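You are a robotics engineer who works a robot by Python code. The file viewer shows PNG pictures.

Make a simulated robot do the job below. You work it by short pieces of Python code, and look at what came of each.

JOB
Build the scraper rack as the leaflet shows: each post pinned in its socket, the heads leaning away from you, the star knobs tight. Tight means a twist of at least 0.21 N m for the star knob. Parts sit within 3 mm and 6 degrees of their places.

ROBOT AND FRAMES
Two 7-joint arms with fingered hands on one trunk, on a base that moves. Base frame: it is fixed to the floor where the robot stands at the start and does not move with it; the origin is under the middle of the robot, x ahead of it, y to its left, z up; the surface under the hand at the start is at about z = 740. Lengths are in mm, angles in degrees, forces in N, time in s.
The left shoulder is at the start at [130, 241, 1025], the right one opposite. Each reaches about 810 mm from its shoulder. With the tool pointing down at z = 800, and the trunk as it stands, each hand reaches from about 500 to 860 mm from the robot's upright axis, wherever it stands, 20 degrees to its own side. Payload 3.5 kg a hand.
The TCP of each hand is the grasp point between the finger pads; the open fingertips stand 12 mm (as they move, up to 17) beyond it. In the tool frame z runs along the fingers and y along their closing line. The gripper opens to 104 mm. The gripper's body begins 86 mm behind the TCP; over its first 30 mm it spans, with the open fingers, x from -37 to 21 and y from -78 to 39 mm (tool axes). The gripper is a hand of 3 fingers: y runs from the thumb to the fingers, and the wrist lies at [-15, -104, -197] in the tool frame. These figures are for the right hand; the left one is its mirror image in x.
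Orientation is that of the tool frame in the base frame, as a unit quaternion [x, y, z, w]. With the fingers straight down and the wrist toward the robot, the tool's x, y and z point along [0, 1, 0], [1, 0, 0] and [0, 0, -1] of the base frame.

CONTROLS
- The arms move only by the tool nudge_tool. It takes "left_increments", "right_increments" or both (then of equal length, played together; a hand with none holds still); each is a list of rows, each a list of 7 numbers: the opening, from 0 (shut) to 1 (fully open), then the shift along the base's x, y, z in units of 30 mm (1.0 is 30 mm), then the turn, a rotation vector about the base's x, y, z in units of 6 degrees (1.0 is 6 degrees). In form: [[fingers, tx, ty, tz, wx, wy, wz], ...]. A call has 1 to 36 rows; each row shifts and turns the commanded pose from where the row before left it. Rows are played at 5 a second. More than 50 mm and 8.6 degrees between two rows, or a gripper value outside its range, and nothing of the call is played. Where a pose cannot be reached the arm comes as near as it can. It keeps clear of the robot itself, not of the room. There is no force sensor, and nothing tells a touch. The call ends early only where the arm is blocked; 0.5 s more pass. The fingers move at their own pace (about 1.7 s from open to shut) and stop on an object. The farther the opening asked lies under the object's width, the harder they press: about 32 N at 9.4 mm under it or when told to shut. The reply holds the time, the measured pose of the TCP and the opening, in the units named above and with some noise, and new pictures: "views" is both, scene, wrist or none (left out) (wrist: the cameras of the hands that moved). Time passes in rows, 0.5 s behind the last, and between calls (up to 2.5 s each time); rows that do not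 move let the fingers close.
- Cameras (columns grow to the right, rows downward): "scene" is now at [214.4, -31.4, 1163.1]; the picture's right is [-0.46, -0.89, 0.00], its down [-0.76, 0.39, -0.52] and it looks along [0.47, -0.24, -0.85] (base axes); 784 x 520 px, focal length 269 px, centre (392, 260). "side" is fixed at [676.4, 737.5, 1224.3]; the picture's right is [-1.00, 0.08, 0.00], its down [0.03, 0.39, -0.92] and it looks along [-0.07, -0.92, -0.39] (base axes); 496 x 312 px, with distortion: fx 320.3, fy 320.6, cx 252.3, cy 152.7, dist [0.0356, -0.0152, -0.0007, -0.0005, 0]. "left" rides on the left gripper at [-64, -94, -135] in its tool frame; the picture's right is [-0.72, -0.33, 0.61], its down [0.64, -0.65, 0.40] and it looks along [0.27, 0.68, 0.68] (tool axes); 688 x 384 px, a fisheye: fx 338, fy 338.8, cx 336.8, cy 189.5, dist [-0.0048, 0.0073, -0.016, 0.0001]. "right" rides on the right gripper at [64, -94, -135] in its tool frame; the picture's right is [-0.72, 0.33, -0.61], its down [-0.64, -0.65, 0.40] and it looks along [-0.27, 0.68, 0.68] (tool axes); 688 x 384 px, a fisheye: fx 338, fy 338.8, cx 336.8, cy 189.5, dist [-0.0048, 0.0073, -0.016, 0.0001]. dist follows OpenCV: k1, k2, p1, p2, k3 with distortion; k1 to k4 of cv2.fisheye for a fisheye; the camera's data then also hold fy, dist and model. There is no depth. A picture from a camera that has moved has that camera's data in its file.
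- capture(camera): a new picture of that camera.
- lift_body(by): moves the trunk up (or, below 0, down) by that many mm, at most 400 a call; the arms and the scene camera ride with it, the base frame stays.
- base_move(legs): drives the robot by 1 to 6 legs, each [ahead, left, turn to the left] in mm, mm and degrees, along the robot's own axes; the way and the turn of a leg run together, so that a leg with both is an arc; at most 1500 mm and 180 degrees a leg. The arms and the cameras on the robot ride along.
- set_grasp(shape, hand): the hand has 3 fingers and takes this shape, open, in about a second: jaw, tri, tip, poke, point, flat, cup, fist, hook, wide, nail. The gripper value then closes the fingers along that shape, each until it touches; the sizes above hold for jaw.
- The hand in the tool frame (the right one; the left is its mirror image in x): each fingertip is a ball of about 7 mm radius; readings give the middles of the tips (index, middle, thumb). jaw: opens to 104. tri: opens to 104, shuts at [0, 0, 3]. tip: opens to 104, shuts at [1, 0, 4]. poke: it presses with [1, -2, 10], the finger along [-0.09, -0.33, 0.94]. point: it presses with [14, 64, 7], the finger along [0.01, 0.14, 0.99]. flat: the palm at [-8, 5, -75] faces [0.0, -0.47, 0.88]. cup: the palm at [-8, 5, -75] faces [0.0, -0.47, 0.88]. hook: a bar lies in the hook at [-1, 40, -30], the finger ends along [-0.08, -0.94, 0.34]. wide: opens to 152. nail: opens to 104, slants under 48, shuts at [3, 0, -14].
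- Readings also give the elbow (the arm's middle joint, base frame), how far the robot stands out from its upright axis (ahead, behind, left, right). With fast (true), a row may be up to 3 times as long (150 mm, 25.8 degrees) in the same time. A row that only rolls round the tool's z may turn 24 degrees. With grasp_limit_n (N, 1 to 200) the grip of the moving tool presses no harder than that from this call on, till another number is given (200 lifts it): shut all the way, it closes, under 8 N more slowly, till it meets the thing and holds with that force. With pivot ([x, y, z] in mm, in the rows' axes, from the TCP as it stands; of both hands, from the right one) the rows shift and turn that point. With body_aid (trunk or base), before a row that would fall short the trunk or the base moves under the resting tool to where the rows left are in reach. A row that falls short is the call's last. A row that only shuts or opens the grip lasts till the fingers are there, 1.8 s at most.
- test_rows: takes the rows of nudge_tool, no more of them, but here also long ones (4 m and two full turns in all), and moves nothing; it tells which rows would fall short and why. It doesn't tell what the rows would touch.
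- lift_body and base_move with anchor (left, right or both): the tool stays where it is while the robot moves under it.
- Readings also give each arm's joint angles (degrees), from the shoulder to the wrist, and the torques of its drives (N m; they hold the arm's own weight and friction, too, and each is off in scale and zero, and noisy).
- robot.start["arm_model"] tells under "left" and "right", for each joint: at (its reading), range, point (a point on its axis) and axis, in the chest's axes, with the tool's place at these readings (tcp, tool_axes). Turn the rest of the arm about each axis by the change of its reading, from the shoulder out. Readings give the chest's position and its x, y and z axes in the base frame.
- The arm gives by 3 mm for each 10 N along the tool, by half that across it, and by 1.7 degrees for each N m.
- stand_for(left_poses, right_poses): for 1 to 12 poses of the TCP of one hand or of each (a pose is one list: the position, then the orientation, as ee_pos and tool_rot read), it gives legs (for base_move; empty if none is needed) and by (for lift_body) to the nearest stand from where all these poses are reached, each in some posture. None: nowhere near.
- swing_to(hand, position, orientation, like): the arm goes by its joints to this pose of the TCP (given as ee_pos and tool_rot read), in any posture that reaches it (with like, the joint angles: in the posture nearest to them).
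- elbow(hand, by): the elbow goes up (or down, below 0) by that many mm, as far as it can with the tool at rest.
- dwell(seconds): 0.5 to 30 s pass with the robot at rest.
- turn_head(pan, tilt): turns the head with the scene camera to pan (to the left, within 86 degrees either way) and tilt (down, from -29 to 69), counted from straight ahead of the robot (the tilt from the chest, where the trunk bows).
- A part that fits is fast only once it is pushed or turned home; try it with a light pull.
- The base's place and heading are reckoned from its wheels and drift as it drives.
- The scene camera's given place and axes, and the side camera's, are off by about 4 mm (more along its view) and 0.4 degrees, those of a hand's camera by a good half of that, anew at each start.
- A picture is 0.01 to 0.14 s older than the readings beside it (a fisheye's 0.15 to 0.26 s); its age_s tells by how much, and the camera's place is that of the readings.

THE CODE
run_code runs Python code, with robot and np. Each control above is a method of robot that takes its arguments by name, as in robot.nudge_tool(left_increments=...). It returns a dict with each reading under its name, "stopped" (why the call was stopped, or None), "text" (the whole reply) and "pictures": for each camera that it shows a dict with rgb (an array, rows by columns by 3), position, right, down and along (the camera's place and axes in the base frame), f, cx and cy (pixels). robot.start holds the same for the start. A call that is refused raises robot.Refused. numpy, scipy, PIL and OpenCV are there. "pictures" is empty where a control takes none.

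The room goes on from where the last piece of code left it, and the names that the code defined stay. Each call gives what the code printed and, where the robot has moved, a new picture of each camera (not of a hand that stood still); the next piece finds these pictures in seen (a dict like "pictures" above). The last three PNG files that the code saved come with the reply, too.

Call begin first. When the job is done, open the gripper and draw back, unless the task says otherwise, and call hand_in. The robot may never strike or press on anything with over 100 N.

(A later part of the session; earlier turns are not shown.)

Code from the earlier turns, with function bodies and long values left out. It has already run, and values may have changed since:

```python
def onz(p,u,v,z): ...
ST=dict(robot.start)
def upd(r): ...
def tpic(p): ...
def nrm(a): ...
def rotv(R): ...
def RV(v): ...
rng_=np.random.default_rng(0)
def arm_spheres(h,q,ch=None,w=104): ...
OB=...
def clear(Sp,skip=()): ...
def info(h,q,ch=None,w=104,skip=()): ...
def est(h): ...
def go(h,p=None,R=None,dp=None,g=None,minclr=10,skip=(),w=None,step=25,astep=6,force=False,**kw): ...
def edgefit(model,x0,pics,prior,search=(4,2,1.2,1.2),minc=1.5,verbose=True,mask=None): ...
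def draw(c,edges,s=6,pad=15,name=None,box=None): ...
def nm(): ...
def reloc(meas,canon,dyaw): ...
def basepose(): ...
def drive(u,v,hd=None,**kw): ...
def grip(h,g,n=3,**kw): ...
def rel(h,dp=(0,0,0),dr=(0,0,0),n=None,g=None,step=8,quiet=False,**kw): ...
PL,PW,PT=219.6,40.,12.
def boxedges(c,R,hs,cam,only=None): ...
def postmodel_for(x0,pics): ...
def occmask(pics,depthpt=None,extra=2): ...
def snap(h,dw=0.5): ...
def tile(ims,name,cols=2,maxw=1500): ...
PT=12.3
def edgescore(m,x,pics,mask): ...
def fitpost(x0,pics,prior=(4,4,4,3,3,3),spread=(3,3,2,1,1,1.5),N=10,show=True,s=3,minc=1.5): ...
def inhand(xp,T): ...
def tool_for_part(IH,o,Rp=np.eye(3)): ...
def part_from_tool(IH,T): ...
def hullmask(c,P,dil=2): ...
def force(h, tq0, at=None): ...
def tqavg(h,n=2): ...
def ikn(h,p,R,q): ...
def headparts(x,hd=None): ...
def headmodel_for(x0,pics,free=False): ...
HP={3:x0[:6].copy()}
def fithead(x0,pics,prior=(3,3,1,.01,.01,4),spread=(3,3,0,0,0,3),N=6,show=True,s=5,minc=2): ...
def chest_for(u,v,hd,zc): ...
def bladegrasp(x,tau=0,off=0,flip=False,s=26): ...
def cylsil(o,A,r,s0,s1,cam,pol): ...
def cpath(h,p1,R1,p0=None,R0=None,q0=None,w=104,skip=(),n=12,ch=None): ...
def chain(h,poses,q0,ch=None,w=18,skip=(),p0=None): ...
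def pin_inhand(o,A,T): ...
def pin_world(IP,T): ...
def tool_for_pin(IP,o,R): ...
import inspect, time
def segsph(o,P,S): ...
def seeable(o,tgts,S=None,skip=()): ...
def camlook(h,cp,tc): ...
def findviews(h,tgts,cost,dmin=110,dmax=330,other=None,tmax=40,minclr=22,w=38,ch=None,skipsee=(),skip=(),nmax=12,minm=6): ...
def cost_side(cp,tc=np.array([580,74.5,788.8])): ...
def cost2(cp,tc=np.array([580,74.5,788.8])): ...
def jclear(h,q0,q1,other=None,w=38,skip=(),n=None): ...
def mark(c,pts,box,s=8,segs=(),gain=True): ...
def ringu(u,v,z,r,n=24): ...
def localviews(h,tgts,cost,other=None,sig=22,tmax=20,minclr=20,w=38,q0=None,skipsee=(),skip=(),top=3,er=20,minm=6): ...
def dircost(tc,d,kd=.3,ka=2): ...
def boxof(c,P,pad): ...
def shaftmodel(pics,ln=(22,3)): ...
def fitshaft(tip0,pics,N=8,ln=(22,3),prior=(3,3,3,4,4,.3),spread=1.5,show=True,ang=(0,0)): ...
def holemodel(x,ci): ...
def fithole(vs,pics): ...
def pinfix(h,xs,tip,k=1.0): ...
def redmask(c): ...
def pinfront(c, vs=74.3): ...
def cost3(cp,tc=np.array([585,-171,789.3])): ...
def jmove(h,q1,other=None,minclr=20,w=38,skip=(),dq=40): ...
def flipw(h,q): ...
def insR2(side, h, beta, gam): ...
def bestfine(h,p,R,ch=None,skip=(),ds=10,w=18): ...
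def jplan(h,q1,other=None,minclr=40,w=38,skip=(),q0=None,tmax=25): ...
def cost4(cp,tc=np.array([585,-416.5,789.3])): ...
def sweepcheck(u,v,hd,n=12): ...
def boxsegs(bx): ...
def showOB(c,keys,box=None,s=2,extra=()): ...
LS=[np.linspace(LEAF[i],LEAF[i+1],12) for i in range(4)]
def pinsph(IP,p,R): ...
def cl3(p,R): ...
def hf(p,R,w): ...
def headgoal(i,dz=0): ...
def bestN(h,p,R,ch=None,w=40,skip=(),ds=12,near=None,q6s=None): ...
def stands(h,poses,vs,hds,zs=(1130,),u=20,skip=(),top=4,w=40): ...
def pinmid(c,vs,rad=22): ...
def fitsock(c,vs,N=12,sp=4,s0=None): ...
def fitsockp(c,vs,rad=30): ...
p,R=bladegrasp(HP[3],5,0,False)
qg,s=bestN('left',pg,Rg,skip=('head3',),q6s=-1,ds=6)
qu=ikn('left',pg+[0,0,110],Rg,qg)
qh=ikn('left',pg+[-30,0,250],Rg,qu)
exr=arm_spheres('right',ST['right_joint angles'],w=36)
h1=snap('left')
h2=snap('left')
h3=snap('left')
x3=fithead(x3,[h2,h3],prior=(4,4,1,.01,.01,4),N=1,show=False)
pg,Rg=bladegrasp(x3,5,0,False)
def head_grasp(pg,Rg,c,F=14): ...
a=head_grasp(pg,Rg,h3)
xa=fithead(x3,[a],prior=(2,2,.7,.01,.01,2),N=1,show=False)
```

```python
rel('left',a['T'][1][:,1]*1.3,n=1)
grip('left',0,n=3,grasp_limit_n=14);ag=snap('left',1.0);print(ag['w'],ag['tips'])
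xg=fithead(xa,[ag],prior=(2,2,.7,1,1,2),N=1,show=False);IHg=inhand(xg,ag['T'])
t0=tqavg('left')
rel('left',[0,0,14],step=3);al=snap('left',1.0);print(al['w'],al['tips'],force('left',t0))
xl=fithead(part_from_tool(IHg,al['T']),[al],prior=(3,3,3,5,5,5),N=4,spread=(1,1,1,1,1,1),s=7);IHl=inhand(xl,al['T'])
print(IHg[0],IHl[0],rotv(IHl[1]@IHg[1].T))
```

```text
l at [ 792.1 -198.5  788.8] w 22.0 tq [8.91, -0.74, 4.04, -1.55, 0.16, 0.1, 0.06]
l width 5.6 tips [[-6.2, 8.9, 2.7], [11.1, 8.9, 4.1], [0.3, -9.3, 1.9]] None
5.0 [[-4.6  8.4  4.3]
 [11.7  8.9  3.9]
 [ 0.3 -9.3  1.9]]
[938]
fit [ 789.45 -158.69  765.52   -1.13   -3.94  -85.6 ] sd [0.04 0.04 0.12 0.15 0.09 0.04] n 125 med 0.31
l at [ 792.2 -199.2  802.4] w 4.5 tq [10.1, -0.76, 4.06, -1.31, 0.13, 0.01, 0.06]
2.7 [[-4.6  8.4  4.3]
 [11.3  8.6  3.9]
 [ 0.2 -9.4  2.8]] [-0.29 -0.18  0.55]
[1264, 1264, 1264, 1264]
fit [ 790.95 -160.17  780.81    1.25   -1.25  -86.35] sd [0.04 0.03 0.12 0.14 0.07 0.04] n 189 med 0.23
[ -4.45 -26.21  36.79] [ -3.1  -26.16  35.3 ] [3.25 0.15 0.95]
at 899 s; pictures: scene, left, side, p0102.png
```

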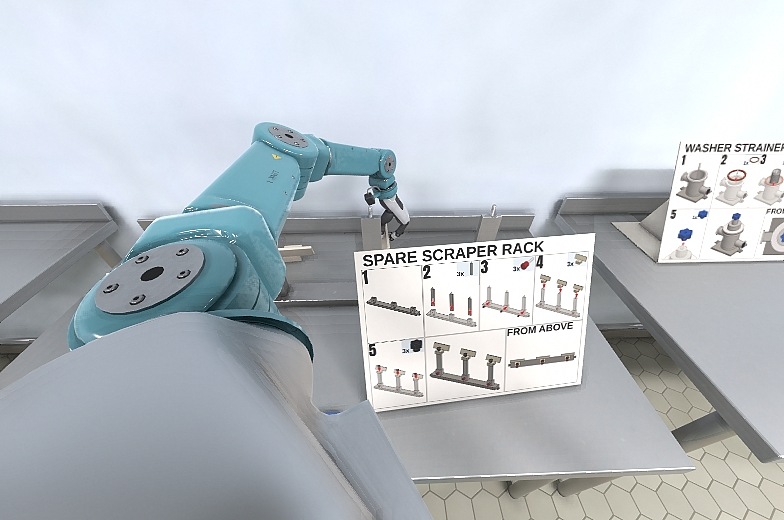

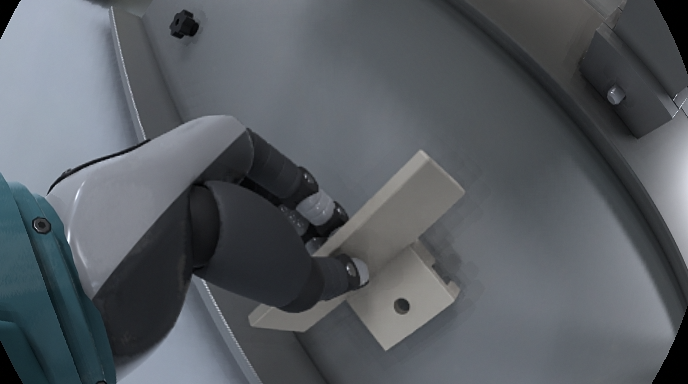

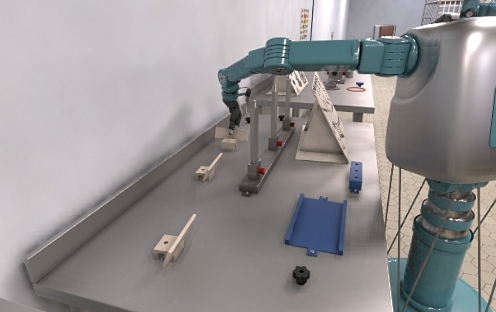

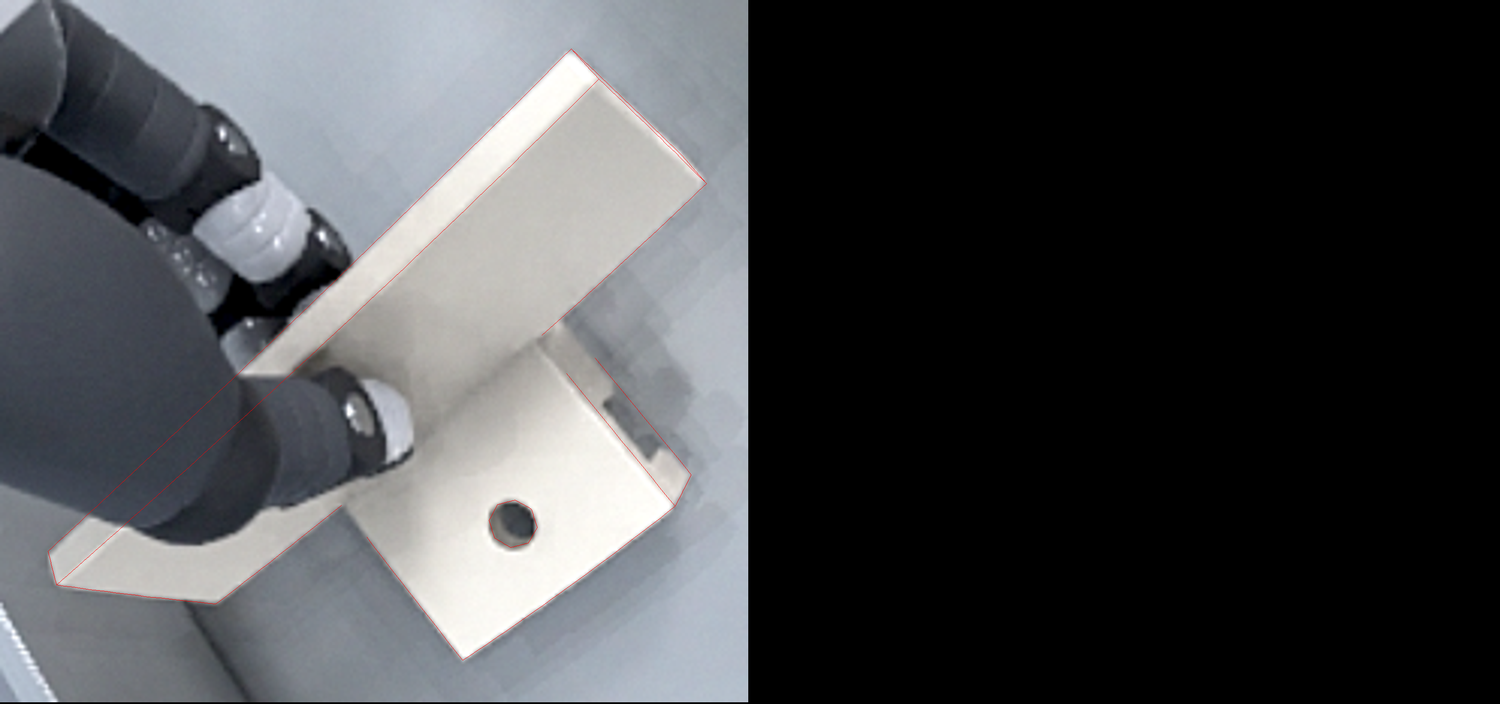

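```python
del OB['head3_0'],OB['head3_1']
IH=IHl
def headsph(x):
    o=np.array(x[:3]);R=RV(x[3:6]);S=[[*(o+R@[a,b,-13]),18] for a in(-4,19) for b in(-14,14)]
    return np.array(S+[[*(o+R@[c,b,d]),r] for b in np.linspace(-58,58,7) for c,d,r in((31,6,13),(41,27,13))])
def carry_check(h,IH,poses,skip=(),w=10):
    q=np.array(ST[h+'_joint angles']);p0,R0=est(h)
    for p,R in poses:
        c=cpath(h,p,R,p0,R0,q,w,skip);wv=rotv(R@R0.T)
        m=min((clear(headsph(part_from_tool(IH,(p0+(np.array(p)-p0)*t,RV(wv*t)@R0))),skip) for t in np.linspace(0,1,12)),key=lambda t:t[0])
        print('  ',np.round(p),c,'part',m);q=c['q'];p0,R0=np.array(p,float),R
p,R=est('left')
P1=(p+[0,0,120],R);P2=(p+[-20,0,300],R)
P3=tool_for_part(IH,[660,-250,1095],RV([0,0,-45]));P4=tool_for_part(IH,[600,-330,1095])
carry_check('left',IH,[P1,P2,P3,P4])
pp,Rp=tool_for_part(IH,[615,-416.5,992.5]);
out=stands('left',[(pp,Rp),(pp+[0,0,50],Rp)],range(-700,-399,50),(-25,-15,-5),(1130,1200),u=15,top=8)
```

```text
[ 792. -199.  922.] {'q': array([ 124.5,   72.1, -119.7,   57.1,  106.4,  -75.6,  -48.6]), 'clr': (55.9, 'table', 0), 'm': 26, 'err': 0.1, 'self': 260} part (9.2, 'table', 0)
   [ 772. -199. 1102.] {'q': array([ 143.7,   62.9, -115.5,   46.5,  101.2, -100.2,  -48.5]), 'clr': (68.8, 'wall', 26), 'm': 15, 'err': 0.0, 'self': 249} part (40.1, 'wall', 17)
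   [ 687. -277. 1116.] {'q': array([ 148.2,   61.6, -117.3,   69.9,   98.4,  -99.6,   15.1]), 'clr': (94.5, 'wall', 26), 'm': 15, 'err': 0.1, 'self': 247} part (60.1, 'wall', 17)
   [ 638. -330. 1116.] {'q': array([ 148.4,   54.3, -120.2,   76. ,   99.5, -104.2,   70.2]), 'clr': (118.4, 'stud3', 0), 'm': 11, 'err': 0.2, 'self': 233} part (80.0, 'stud3', 2)
75 (15, -700, -15, 1200) trunk 134.1
     q=[101, 58, -87, 72, 82, -86, 26] m=29 hand=(6.7, 'stud3', 14) arm=(161.1, 'leaf', 9) self=234 el=[ 385. -301. 1209.]
     q=[118, 56, -106, 70, 92, -85, 25] m=30 hand=(54.8, 'stud3', 14) arm=(209.7, 'leaf', 9) self=228 el=[ 382. -308. 1257.]
75 (15, -700, -5, 1130) trunk 96.8
     q=[124, 40, -108, 63, 99, -84, 23] m=31 hand=(6.7, 'stud3', 14) arm=(162.4, 'leaf', 9) self=189 el=[ 379. -316. 1209.]
     q=[127, 37, -106, 57, 100, -90, 19] m=25 hand=(54.8, 'stud3', 14) arm=(189.4, 'leaf', 9) self=182 el=[ 380. -329. 1227.]
75 (15, -700, -5, 1200) trunk 146.1
     q=[97, 37, -79, 56, 76, -88, 20] m=27 hand=(6.7, 'stud3', 14) arm=(156.3, 'leaf', 9) self=185 el=[ 376. -329. 1199.]
     q=[109, 36, -92, 53, 88, -88, 18] m=27 hand=(54.8, 'stud3', 14) arm=(201.8, 'leaf', 9) self=179 el=[ 375. -335. 1244.]
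75 (15, -650, -15, 1200) trunk 134.1
     q=[105, 53, -93, 74, 84, -84, 33] m=31 hand=(6.7, 'stud3', 14) arm=(166.9, 'leaf', 9) self=223 el=[ 399. -272. 1220.]
     q=[120, 51, -110, 72, 95, -83, 31] m=32 hand=(54.8, 'stud3', 14) arm=(216.1, 'leaf', 9) self=216 el=[ 394. -280. 1269.]
75 (15, -650, -5, 1130) trunk 96.8
     q=[117, 36, -95, 64, 91, -89, 29] m=26 hand=(6.7, 'stud3', 14) arm=(147.4, 'leaf', 9) self=178 el=[ 395. -285. 1191.]
     q=[128, 32, -107, 58, 102, -89, 25] m=26 hand=(54.8, 'stud3', 14) arm=(192.8, 'leaf', 8) self=169 el=[ 388. -302. 1235.]
75 (15, -650, -5, 1200) trunk 146.1
     q=[99, 33, -83, 57, 78, -87, 26] m=28 hand=(6.7, 'stud3', 14) arm=(158.7, 'leaf', 9) self=174 el=[ 386. -301. 1205.]
     q=[110, 31, -95, 54, 90, -87, 25] m=28 hand=(54.8, 'stud3', 14) arm=(204.9, 'leaf', 9) self=166 el=[ 383. -307. 1251.]
75 (15, -600, -25, 1200) trunk 126.5
     q=[121, 65, -115, 86, 90, -80, 43] m=32 hand=(6.7, 'stud3', 14) arm=(182.0, 'stud3', 14) self=249 el=[ 422. -237. 1247.]
     q=[126, 63, -112, 84, 91, -87, 41] m=28 hand=(54.8, 'stud3', 14) arm=(205.0, 'leaf', 6) self=247 el=[ 421. -240. 1261.]
75 (15, -600, -15, 1200) trunk 134.1
     q=[107, 47, -98, 74, 86, -83, 39] m=32 hand=(6.7, 'stud3', 14) arm=(172.9, 'leaf', 9) self=208 el=[ 413. -249. 1230.]
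     q=[112, 46, -95, 72, 88, -89, 37] m=26 hand=(54.8, 'stud3', 14) arm=(196.1, 'leaf', 6) self=204 el=[ 413. -254. 1249.]
at 899 s; pictures: none, as the robot has not moved
```

```python
go('left',*P1,w=10,minclr=15,step=15);go('left',P2[0]-[0,0,20],P2[1],w=10,minclr=30,step=20)
go('left',*P3,w=10,minclr=30,astep=4);go('left',*P4,w=10,minclr=30,astep=4)
al=snap('left');xl=fithead(part_from_tool(IH,al['T']),[al],prior=(3,3,3,5,5,5),N=2,spread=(1,1,1,1,1,1),show=False);IH2=inhand(xl,al['T']);print(IH2[0],rotv(IH2[1]@IH[1].T),al['tips'])
def costH(vs,side=-1):
    tc=np.array([615,vs,1005.])
    def c(cp):
        d=cp-tc;return .25*np.linalg.norm(d)+2*np.degrees(np.arccos(np.clip(nrm(d)@nrm([-.05,side,0.0]),-1,1)))+rng_.uniform(0,15)
    return c
for v,hd,z in((-600,0,1160),(-650,5,1160),(-580,-10,1160)):
    ch=chest_for(15,v,hd,z);q,s=bestN('left',pp+[0,0,45],Rp,ch);print('STAND',v,hd,z,round(s),info('left',q,ch,w=10))
    if q is None:continue
    V_=findviews('right',[[615,-440,990],[615,-450,1030]],costH(-416.5),other=np.vstack([arm_spheres('left',q,ch,10),headsph(headgoal(2,30))+[0,0,0,-8]]),ch=ch,tmax=12,dmin=90,dmax=240,nmax=4,w=36,skipsee=('stud','post'))
```

```text
l at [ 794.5 -199.2  922.2] err [ 2.4 -0.3  0.2] [-0.  -0.1 -0.1] w 2.7 q [122, 72, -115, 56, 105, -76, -49] clr (55.7, 'table', 0)
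l at [ 772.  -199.2 1082.8] err [-0.2 -0.3  0.8] [-0.  -0.1 -0.1] w 3.8 q [142, 66, -114, 51, 100, -98, -47] clr (66.3, 'wall', 26)
l at [ 685.1 -277.5 1115.3] err [-2.3 -0.4 -1.1] [-0.1  0.3  0.3] w 3.8 q [146, 62, -114, 70, 97, -101, 16] clr (95.4, 'wall', 26)
l at [ 638.8 -330.  1117.6] err [ 0.3 -0.1  1.2] [ 0.1 -0.1  0. ] w 3.8 q [148, 54, -119, 76, 99, -105, 70] clr (118.4, 'stud3', 0)
[1156, 1156]
fit [ 600.04 -330.7  1096.43    0.34   -0.43    0.44] sd [0.03 0.04 0.11 0.1  0.1  0.05] n 185 med 0.16
[ -3.4  -26.63  34.82] [-0.41  0.18 -0.41] [[-4.6  8.4  4.3]
 [11.3  8.6  3.9]
 [ 0.6 -7.8  3.5]]
STAND -600 0 1160 75 q=[116, 16, -96, 45, 94, -89, 25] m=26 hand=(47.5, 'stud3', 14) arm=(190.4, 'leaf', 9) self=123 el=[ 387. -303. 1233.]
0 55 cam [ 619. -542. 1017.] tcp [ 566. -408. 1119.] z [0.32 0.89 0.33] q=[89, 1, -86, 50, 7, 61, -26] m=24 hand=(57.0, 'leaf', 25) arm=(66.0, 'leaf', 14) self=95 el=[ 396. -816. 1098.]
1 56 cam [ 587. -535. 1012.] tcp [ 560. -368. 1065.] z [0.49 0.87 0.07] q=[95, 2, -96, 66, 2, 33, -20] m=25 hand=(27.2, 'leaf', 5) arm=(40.8, 'leaf', 14) self=98 el=[ 400. -825. 1125.]
2 59 cam [ 613. -591.  984.] tcp [ 587. -496. 1131.] z [0.49 0.64 0.59] q=[96, 10, -115, 63, -120, -74, 118] m=32 hand=(45.1, 'leaf', 22) arm=(79.3, 'leaf', 14) self=118 el=[ 399. -867. 1121.]
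3 59 cam [ 623. -542.  984.] tcp [ 571. -452. 1127.] z [0.34 0.71 0.62] q=[84, 0, -91, 44, 28, 77, -45] m=23 hand=(30.7, 'leaf', 24) arm=(53.6, 'leaf', 14) self=91 el=[ 389. -811. 1071.]
tried 7
STAND -650 5 1160 75 q=[114, 8, -94, 29, 93, -89, 12] m=26 hand=(47.5, 'stud3', 14) arm=(188.8, 'leaf', 9) self=101 el=[ 370. -364. 1226.]
0 45 cam [ 608. -554. 1003.] tcp [ 565. -401. 1083.] z [0.39 0.9  0.2 ] q=[97, 3, -104, 59, 26, 47, -36] m=26 hand=(37.4, 'leaf', 21) arm=(53.6, 'leaf', 14) self=100 el=[ 420. -846. 1132.]
1 48 cam [ 604. -601. 1002.] tcp [ 583. -484. 1134.] z [0.44 0.82 0.37] q=[103, 10, -119, 65, -119, -68, 134] m=28 hand=(61.7, 'leaf', 27) arm=(98.5, 'leaf', 14) self=117 el=[ 423. -886. 1156.]
2 50 cam [ 599. -567.  997.] tcp [ 563. -442. 1118.] z [0.31 0.91 0.27] q=[99, 3, -113, 53, 47, 70, -29] m=26 hand=(49.9, 'leaf', 27) arm=(76.2, 'leaf', 14) self=100 el=[ 420. -845. 1137.]
3 51 cam [ 623. -542. 1007.] tcp [ 560. -388. 1069.] z [0.28 0.96 0.1 ] q=[89, -3, -84, 45, -12, 58, -14] m=20 hand=(30.2, 'leaf', 6) arm=(66.5, 'leaf', 14) self=86 el=[ 410. -811. 1102.]
tried 5
STAND -580 -10 1160 75 q=[125, 34, -111, 66, 102, -84, 36] m=31 hand=(47.5, 'stud3', 14) arm=(206.6, 'leaf', 9) self=172 el=[ 407. -259. 1259.]
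0 52 cam [ 603. -557. 1008.] tcp [ 556. -399. 1074.] z [0.35 0.94 0.06] q=[92, -16, -90, 33, -3, 68, -12] m=7 hand=(41.0, 'leaf', 21) arm=(65.1, 'leaf', 14) self=61 el=[ 351. -772. 1115.]
1 53 cam [ 612. -587. 1011.] tcp [ 571. -434. 1090.] z [0.39 0.91 0.16] q=[93, -9, -95, 40, 8, 65, -20] m=14 hand=(48.7, 'leaf', 21) arm=(84.7, 'leaf', 14) self=74 el=[ 356. -810. 1118.]
2 53 cam [ 610. -596. 1016.] tcp [ 553. -440. 1078.] z [0.36 0.89 0.27] q=[90, -1, -90, 56, -5, 55, -33] m=22 hand=(23.5, 'leaf', 6) arm=(76.8, 'leaf', 14) self=90 el=[ 354. -849. 1104.]
3 54 cam [ 606. -581.  988.] tcp [ 564. -462. 1113.] z [0.39 0.79 0.46] q=[86, -6, -92, 42, 20, 72, -36] m=17 hand=(37.1, 'leaf', 24) arm=(69.8, 'leaf', 14) self=79 el=[ 351. -821. 1084.]
tried 6
at 911 s; pictures: scene, left, side
```

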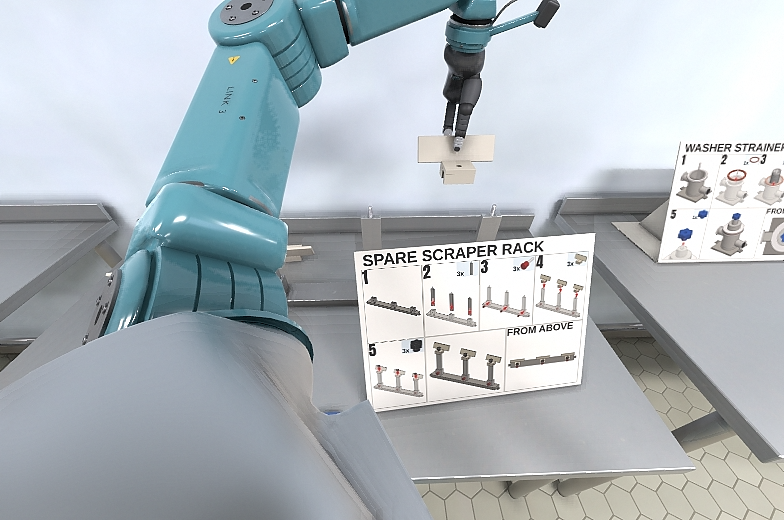

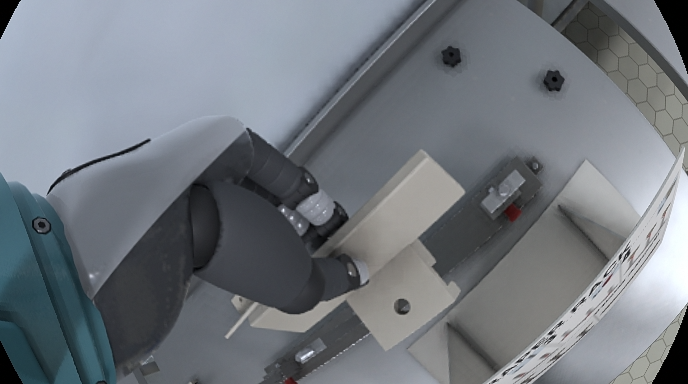

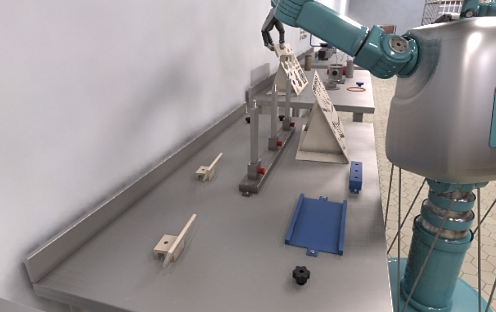

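```python
IH=IH2
print(sweepcheck(15,-630,-3))
drive(15,-630,-3);print(basepose())
r=upd(robot.turn_head(pan=15,tilt=42));sc=tpic(r['pictures']['scene']);l=snap('left');a=snap('right')
tile([showOB(l,['post2','sock2','post1','sock1','sock3'],None,2,LS)],nm(),cols=1)
```

```text
{'left': (94.6, 'stud3', 0), 'right': (213.9, 'partsR', 14), 'trunk': 48.3}
l p [ 534.4 -235.3 1117.9] z [-0.283, -0.308, -0.908] y [0.512, 0.752, -0.414] w 3.5 q [148, 54, -119, 76, 99, -105, 70] el [ 268. -181. 1253.]
r p [ 447.8 -876.9 1136. ] z [0.058, 0.54, -0.839] y [-0.02, 0.841, 0.54] w 36.8 q [140, 70, -114, 98, -12, 69, 106] el [  196. -1162.  1187.]
base [  13. -639.] -2.1 chest [  84. -645. 1124.] t 916.2
(np.float64(12.550434038079398), np.float64(-639.3608989475055), np.float64(-2.140000000000004))
at 919 s; pictures: scene, right, left, side, p0103.png
```

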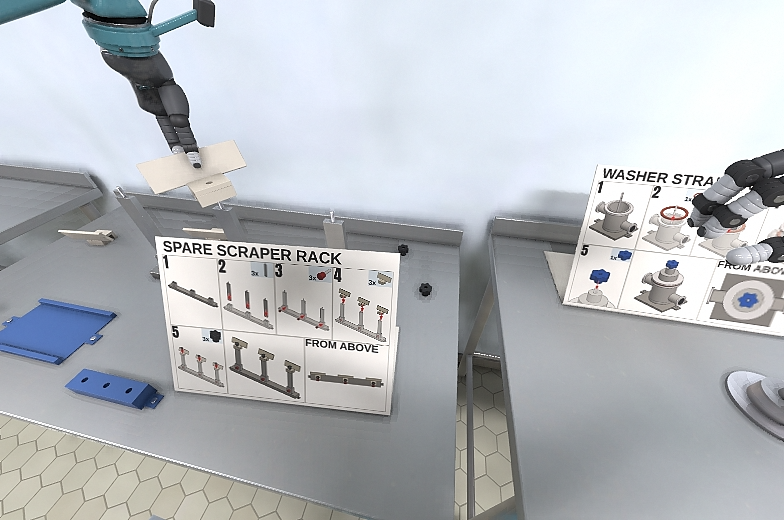

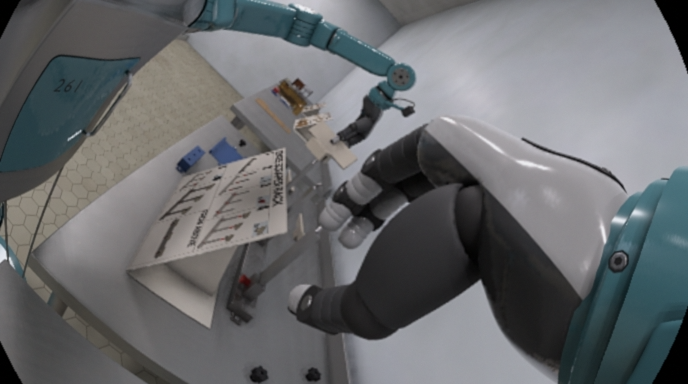

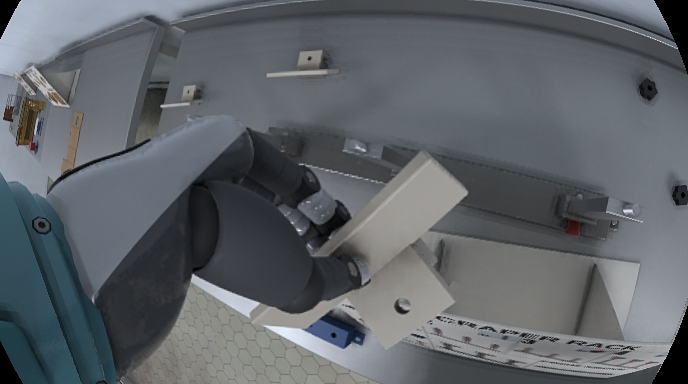

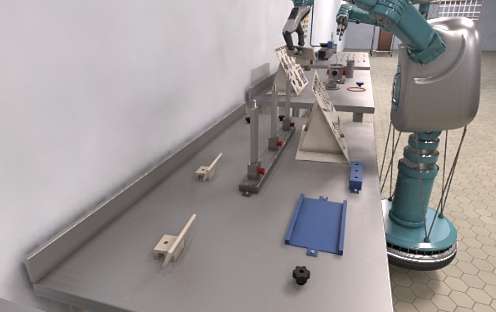

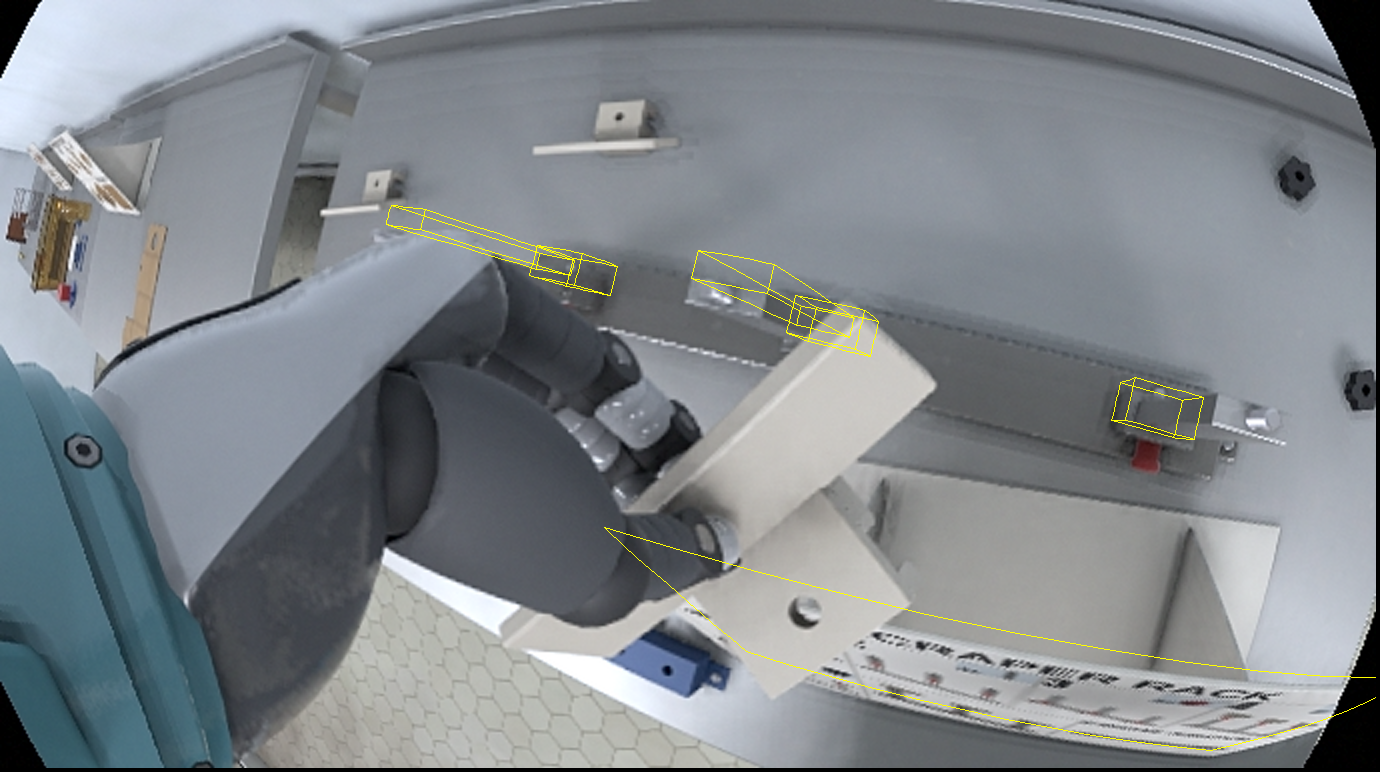

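```python
def reloc_pts(M,C,w=None):
    M=np.array(M,float)[:,:2];C=np.array(C,float)[:,:2];w=np.ones(len(M)) if w is None else np.array(w,float)
    m=(M*w[:,None]).sum(0)/w.sum();c=(C*w[:,None]).sum(0)/w.sum();A=M-m;B=C-c
    th=np.degrees(np.arctan2((w*(B[:,0]*A[:,1]-B[:,1]*A[:,0])).sum(),(w*(A*B).sum(1)).sum()))
    f,fp=reloc(m,c,th);print('shift',m-c,'yaw',round(th,2),'res',[(f([*a,0])[:2]-b).round(1).tolist() for a,b in zip(M,C)]);return f,fp
s3,i3=fitsockp(l,-416.5)
M=[s3,onz(l,310,58.3,767.3),onz(l,189.8,91.3,767),onz(l,356,147,1009),onz(l,633,210,1009)]
C=[[615,-416.5],HP[2][:2],HP[1][:2],[615,-171],[615,-416.5]]
f,fp=reloc_pts(M,C,[3,1,.3,1,1]);l=fp(l);print(basepose())
tile([i3,showOB(l,['post2','post3','stud2','stud3','sock3'],(320,110,688,260),3)],nm(),cols=1)
```

```text
[(247, [-7.9, 0.3, -0.0]), (247, [-7.9, 0.3, -0.0]), (247, [-7.9, 0.3, -0.0]), (247, [-7.9, 0.3, -0.0]), (247, [-7.9, 0.3, 0.0])]
shift [-11.4   -0.06] yaw 1.07 res [[0.5, 0.9], [0.3, -0.6], [-0.3, -6.7], [-1.6, -2.7], [-0.2, 2.6]]
(np.float64(16.926188415033334), np.float64(-627.5871631887005), np.float64(-3.210924594578195))
at 919 s; pictures: p0104.png
```

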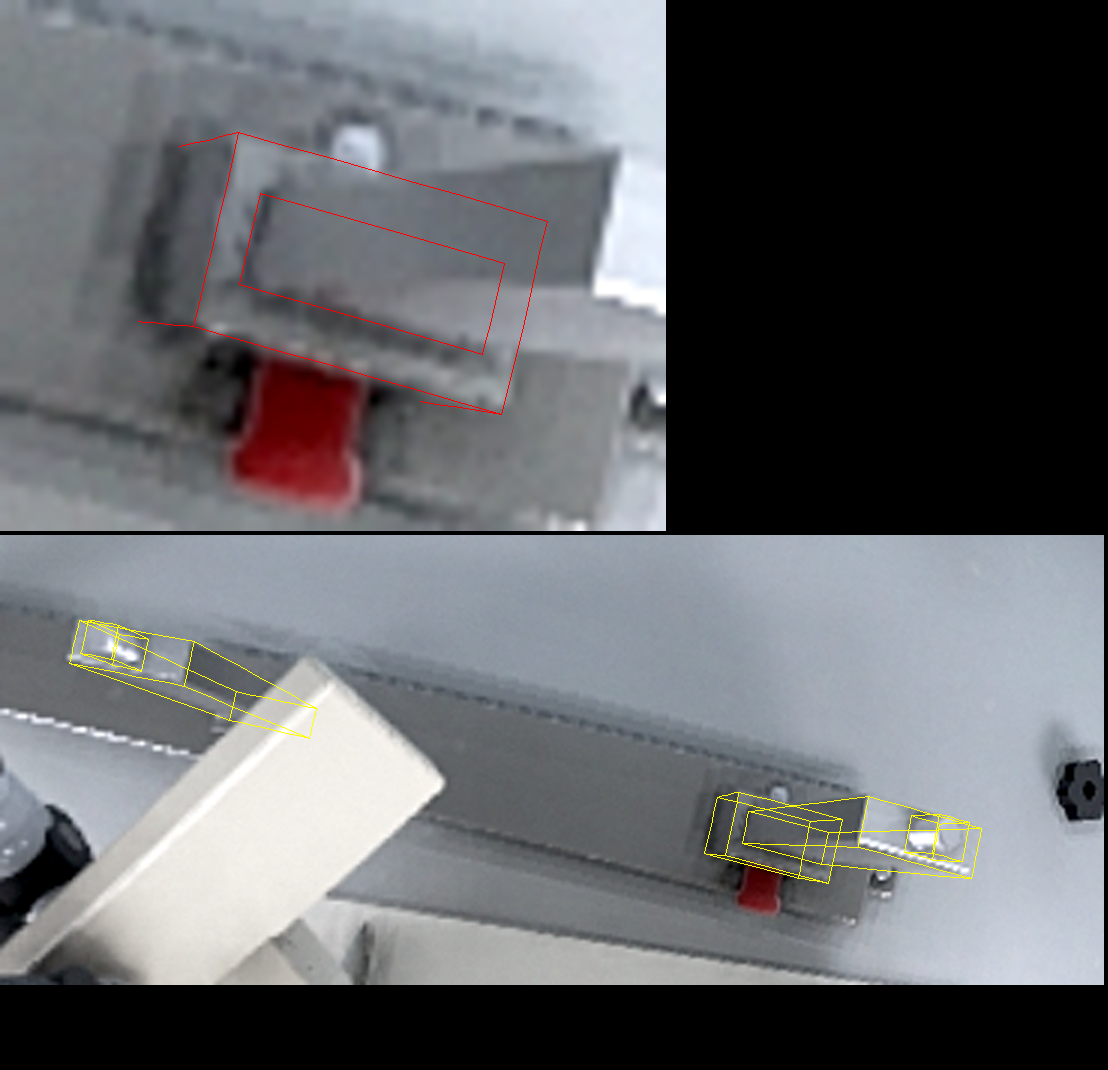

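```python
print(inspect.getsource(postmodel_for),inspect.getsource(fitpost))
Pa=tool_for_part(IH,[612,-365,1090]);Pb=tool_for_part(IH,[612,-365,1045])
carry_check('left',IH,[Pa,Pb,tool_for_part(IH,[615,-416.5,1042]),tool_for_part(IH,[615,-416.5,992.5])])
go('left',*Pa,w=10,minclr=30,astep=4);l1=snap('left')
go('left',*Pb,w=10,minclr=25,step=12);l2=snap('left')
qf=ikn('left',*tool_for_part(IH,[615,-416.5,1000]),ST['left_joint angles']);qf2=ikn('left',*tool_for_part(IH,[615,-416.5,1045]),ST['left_joint angles'])
exl=np.vstack([arm_spheres('left',qf,w=10),arm_spheres('left',qf2,w=10),arm_spheres('left',ST['left_joint angles'],w=10),headsph(headgoal(2,50))+[0,0,0,-6],headsph(headgoal(2,25))+[0,0,0,-6],headsph(headgoal(2,0))+[0,0,0,-6]])
def findviews2(h,tgts,cost,other,**kw):
    global seeable
    s0=seeable;seeable=lambda o,t,S=None,skip=():s0(o,t,None,('stud','post'))
    try:return findviews(h,tgts,cost,other=other,**kw)
    finally:seeable=s0
VH=findviews2('right',[[615,-416.5,975],[615,-416.5,1045],[650,-480,1040]],costH(-416.5),exl,tmax=25,dmin=110,dmax=220,nmax=6,w=36,minclr=28)
qr=np.array(ST['right_joint angles'])
for v in VH:print(jclear('right',qr,v[4],exl))
```

```text
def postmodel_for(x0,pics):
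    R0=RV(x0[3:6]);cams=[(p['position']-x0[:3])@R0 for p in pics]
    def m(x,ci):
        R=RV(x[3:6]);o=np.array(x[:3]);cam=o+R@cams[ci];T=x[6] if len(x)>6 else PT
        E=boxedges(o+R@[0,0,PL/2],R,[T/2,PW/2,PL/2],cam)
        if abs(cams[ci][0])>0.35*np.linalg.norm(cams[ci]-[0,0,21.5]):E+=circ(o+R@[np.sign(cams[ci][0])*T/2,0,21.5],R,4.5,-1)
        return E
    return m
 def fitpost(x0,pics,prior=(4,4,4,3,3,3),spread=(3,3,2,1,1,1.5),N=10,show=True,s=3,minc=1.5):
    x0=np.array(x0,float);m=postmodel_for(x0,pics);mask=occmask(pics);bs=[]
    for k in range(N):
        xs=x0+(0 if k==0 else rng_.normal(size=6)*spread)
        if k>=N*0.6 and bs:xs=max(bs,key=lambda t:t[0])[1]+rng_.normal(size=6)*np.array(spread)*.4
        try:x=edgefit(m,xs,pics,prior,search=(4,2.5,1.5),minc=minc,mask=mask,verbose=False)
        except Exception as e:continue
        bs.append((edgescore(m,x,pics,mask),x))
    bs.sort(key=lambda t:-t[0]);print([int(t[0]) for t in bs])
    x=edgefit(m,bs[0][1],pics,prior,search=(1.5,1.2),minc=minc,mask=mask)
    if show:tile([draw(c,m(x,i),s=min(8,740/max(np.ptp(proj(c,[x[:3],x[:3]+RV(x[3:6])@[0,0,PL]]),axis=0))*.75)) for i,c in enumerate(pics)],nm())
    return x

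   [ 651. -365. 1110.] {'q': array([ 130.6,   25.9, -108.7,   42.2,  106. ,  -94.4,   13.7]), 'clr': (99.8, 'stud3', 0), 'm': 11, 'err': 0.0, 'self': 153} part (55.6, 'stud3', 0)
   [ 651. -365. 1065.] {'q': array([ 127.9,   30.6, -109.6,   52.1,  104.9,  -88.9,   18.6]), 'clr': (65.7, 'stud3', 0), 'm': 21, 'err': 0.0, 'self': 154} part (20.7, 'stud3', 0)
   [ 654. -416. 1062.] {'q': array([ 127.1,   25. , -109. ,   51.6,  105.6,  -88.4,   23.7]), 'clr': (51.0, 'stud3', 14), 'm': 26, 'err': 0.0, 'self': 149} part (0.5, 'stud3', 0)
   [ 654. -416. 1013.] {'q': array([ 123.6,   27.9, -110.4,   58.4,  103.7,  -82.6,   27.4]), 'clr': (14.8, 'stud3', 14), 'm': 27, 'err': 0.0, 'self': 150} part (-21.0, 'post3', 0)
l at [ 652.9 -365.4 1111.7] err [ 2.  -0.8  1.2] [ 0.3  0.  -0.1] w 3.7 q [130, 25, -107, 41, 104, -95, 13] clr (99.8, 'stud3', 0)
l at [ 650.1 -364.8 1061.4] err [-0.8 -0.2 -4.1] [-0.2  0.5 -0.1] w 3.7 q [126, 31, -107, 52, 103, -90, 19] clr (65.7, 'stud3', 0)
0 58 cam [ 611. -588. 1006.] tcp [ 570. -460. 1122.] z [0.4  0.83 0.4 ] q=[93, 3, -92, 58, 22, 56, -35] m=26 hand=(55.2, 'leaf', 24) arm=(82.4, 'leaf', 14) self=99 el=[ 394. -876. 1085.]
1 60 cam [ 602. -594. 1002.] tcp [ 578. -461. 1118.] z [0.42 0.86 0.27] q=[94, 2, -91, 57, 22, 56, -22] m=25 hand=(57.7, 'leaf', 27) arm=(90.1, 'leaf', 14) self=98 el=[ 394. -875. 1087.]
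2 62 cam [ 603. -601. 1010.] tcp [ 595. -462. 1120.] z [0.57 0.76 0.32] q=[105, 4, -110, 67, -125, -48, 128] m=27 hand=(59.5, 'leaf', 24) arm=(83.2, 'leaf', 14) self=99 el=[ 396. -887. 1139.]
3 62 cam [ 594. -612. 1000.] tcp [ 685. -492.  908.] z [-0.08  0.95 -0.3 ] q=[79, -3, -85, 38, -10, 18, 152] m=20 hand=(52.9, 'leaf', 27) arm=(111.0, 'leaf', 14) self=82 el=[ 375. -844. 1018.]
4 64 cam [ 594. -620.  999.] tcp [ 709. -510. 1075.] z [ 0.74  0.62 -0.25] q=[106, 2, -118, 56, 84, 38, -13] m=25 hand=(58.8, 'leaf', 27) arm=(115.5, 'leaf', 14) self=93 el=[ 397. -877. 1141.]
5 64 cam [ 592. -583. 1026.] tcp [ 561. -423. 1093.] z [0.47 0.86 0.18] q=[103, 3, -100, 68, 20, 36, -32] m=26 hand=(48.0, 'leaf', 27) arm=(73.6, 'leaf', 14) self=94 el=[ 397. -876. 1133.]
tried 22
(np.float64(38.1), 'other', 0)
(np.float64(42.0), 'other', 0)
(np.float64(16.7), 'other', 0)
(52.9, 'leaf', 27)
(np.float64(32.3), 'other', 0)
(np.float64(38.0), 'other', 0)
at 926 s; pictures: scene, left, side
```

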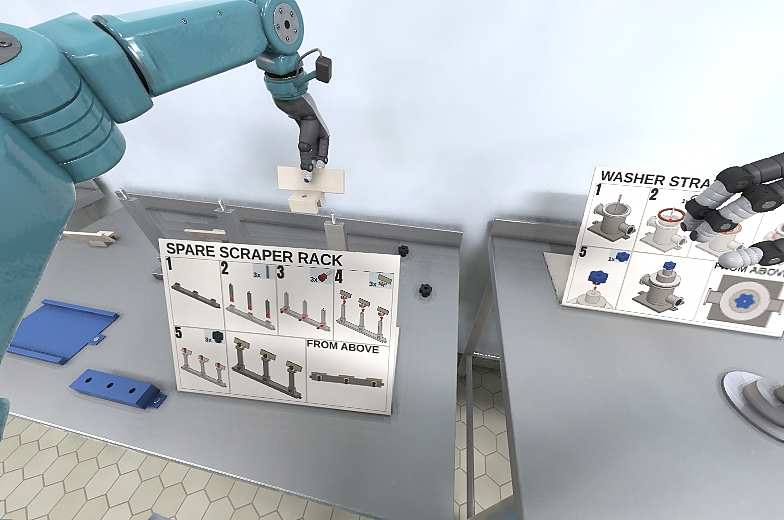

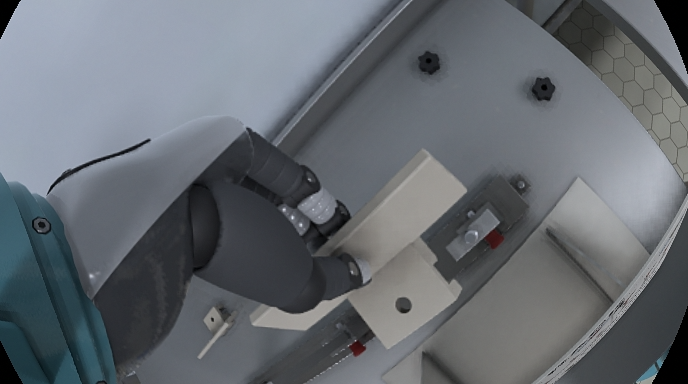

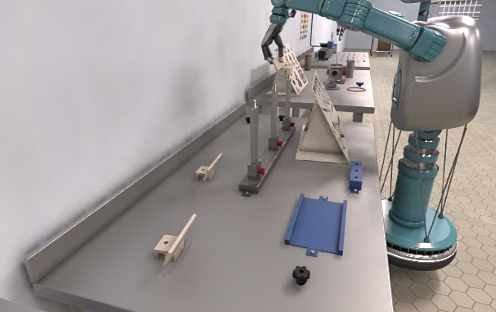

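```python
jmove('right',VH[3][4],exl,minclr=40,w=36,dq=35)
_s0=seeable
def seeable(o,tgts,S=None,skip=()):return _s0(o,tgts,None if 'nosph' in skip else S,skip)
Qs=localviews('right',[[615,-416.5,975],[615,-416.5,1045],[650,-480,1040]],dircost([615,-416.5,1005],[0,-1,0],kd=.25),exl,tmax=12,minclr=32,w=36,skipsee=('stud','post','nosph'),sig=12)
jmove('right',Qs[0],exl,minclr=25,w=36,dq=25)
r1=snap('right');l2=snap('left')
tile([mark(r1,[],boxof(r1,[[580,-416.5,960],[670,-416.5,1100]],25),5)],nm(),cols=1)
```

```text
jpath (52.9, 'leaf', 27)
r at [ 685.3 -492.7  896.5] q [79, -3, -87, 38, -7, 18, 150]
55 cam [ 614. -598. 1006.] uv [ 91. 228.] [80, -12, -86, 24, -5, 26, 166] (32.1, 'post3', 14)
56 cam [ 615. -600. 1006.] uv [ 97. 241.] [79, -12, -82, 26, -7, 26, 166] (34.2, 'post3', 14)
56 cam [ 613. -597. 1008.] uv [101. 238.] [79, -12, -83, 25, -5, 26, 164] (32.1, 'post3', 14)
jpath (32.1, 'post3', 14)
r at [ 678.6 -458.5  918. ] q [80, -12, -89, 25, -1, 26, 165]
at 933 s; pictures: scene, right, side, p0105.png
```

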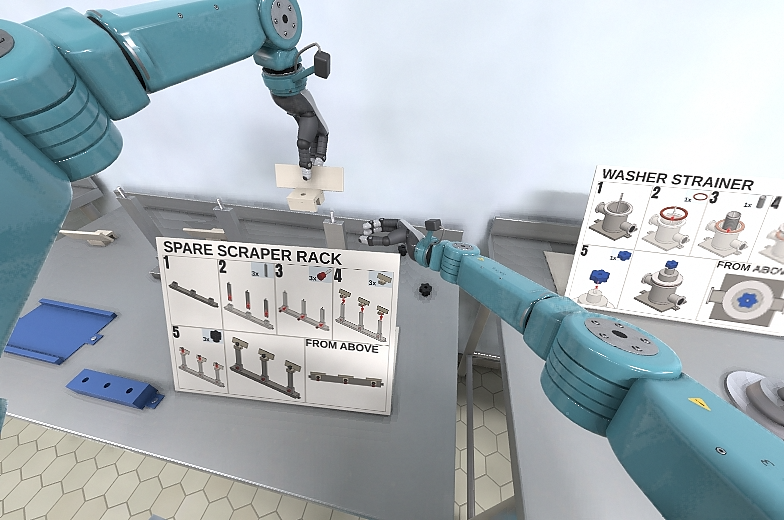

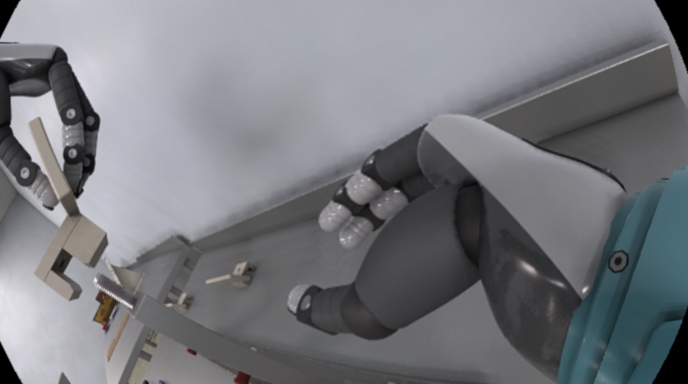

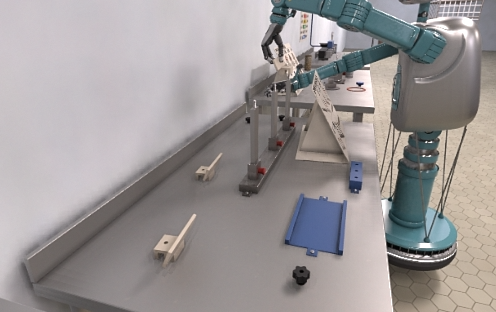

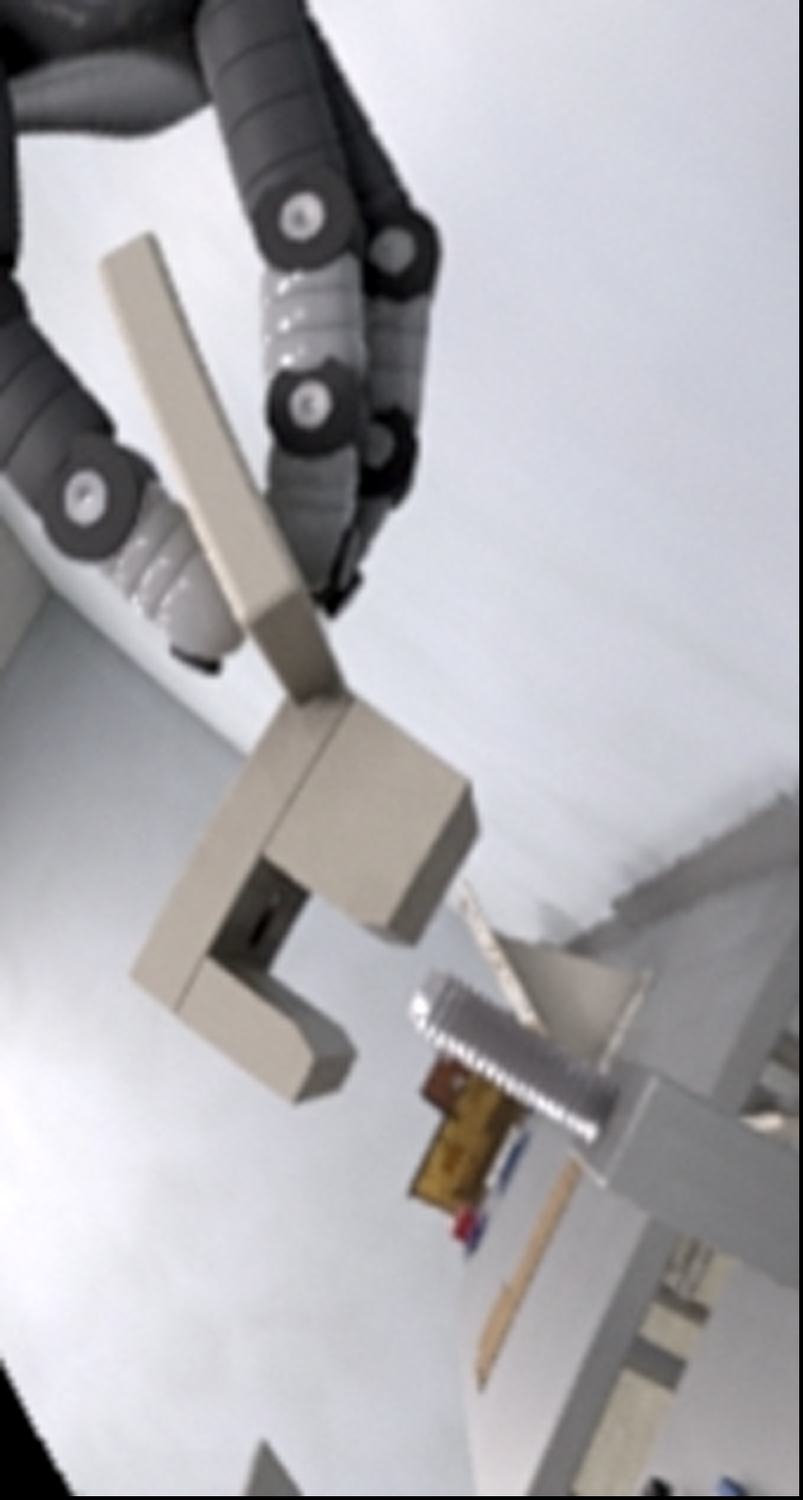

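```python
SL=22.5
def topmodel_for(x0,pics,ln=70):
    R0=RV(x0[3:6]);cams=[(p['position']-x0[:3])@R0 for p in pics]
    def m(x,ci):
        R=RV(x[3:6]);o=np.array(x[:3]);cam=o+R@cams[ci];sl=x[6] if len(x)>6 else SL
        E=[e for e in boxedges(o-R@[0,0,ln/2],R,[PT/2,PW/2,ln/2],cam) if max(((e[0]-o)@R)[2],((e[1]-o)@R)[2])>-5]
        c=cams[ci];el=np.degrees(np.arctan2(c[2]-SL,np.hypot(c[0],c[1])))
        if el<60:
            S,d,e=cylsil(o,R[:,2],4.0,3,sl-2.5,cam,0);E+=S
            if el<20:E+=[(o+R[:,2]*sl+e*2.2,o+R[:,2]*sl-e*2.2,0,o)]
        return E
    return m
def partmask(pics,xh):
    om=occmask(pics);M=[]
    for c in pics:
        m_=np.zeros(c['rgb'].shape[:2],np.uint8)
        if xh is not None:
            for cc,R,hs in headparts(xh):
                for j in np.linspace(-.75,.75,4):
                    P=np.array([cc+R@(np.array([a,j+b*.25,d])*hs) for a in(-1,1) for b in(-1,1) for d in(-1,1)]);m_|=hullmask(c,P,1)
        M.append(m_)
    return lambda ci,u:om(ci,u) and not M[ci][int(u[1]),int(u[0])]
def fittop(x0,pics,xh=None,prior=(3,3,3,1,1,1.5),N=8,spread=(2,2,1.5,.3,.3,.5),ln=70,minc=2):
    x0=np.array(x0,float);m=topmodel_for(x0,pics,ln);mask=partmask(pics,xh);bs=[]
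    for k in range(N):
        xs=x0.copy();xs[:6]+=0 if k==0 else rng_.normal(size=6)*spread
        try:x=edgefit(m,xs,pics,prior,search=(4,2.5,1.5),minc=minc,mask=mask,verbose=False)
        except Exception as e:continue
        bs.append((edgescore(m,x,pics,mask),x))
    bs.sort(key=lambda t:-t[0]);print([int(t[0]) for t in bs])
    x=edgefit(m,bs[0][1],pics,prior,search=(1.5,1.2),minc=minc,mask=mask);return x,m
xh=fithead(part_from_tool(IH,l2['T']),[l2,r1],prior=(3,3,3,3,3,3),N=5,spread=(1,1,1,1,1,1),show=False);mh=headmodel_for(xh,[l2,r1])
xt,mt=fittop([615,-416.5,986.5,0,0,0],[l2,r1],xh)
tile([draw(c,mh(xh,i)+mt(xt,i),s=5,pad=8) for i,c in enumerate([l2,r1])],nm())
```

```text
[1899, 1899, 1899, 1588, 1565]
fit [ 611.51 -366.24 1042.73   -1.6     0.04   -0.74] sd [0.02 0.03 0.04 0.05 0.05 0.03] n 275 med 0.26
[742, 715, 691, 688, 684, 595, 386, 327]
fit [ 615.55 -415.83  985.44   -0.52    0.45   -1.19] sd [0.03 0.07 0.05 0.13 0.1  0.21] n 83 med 0.28
at 933 s; pictures: p0106.png
```

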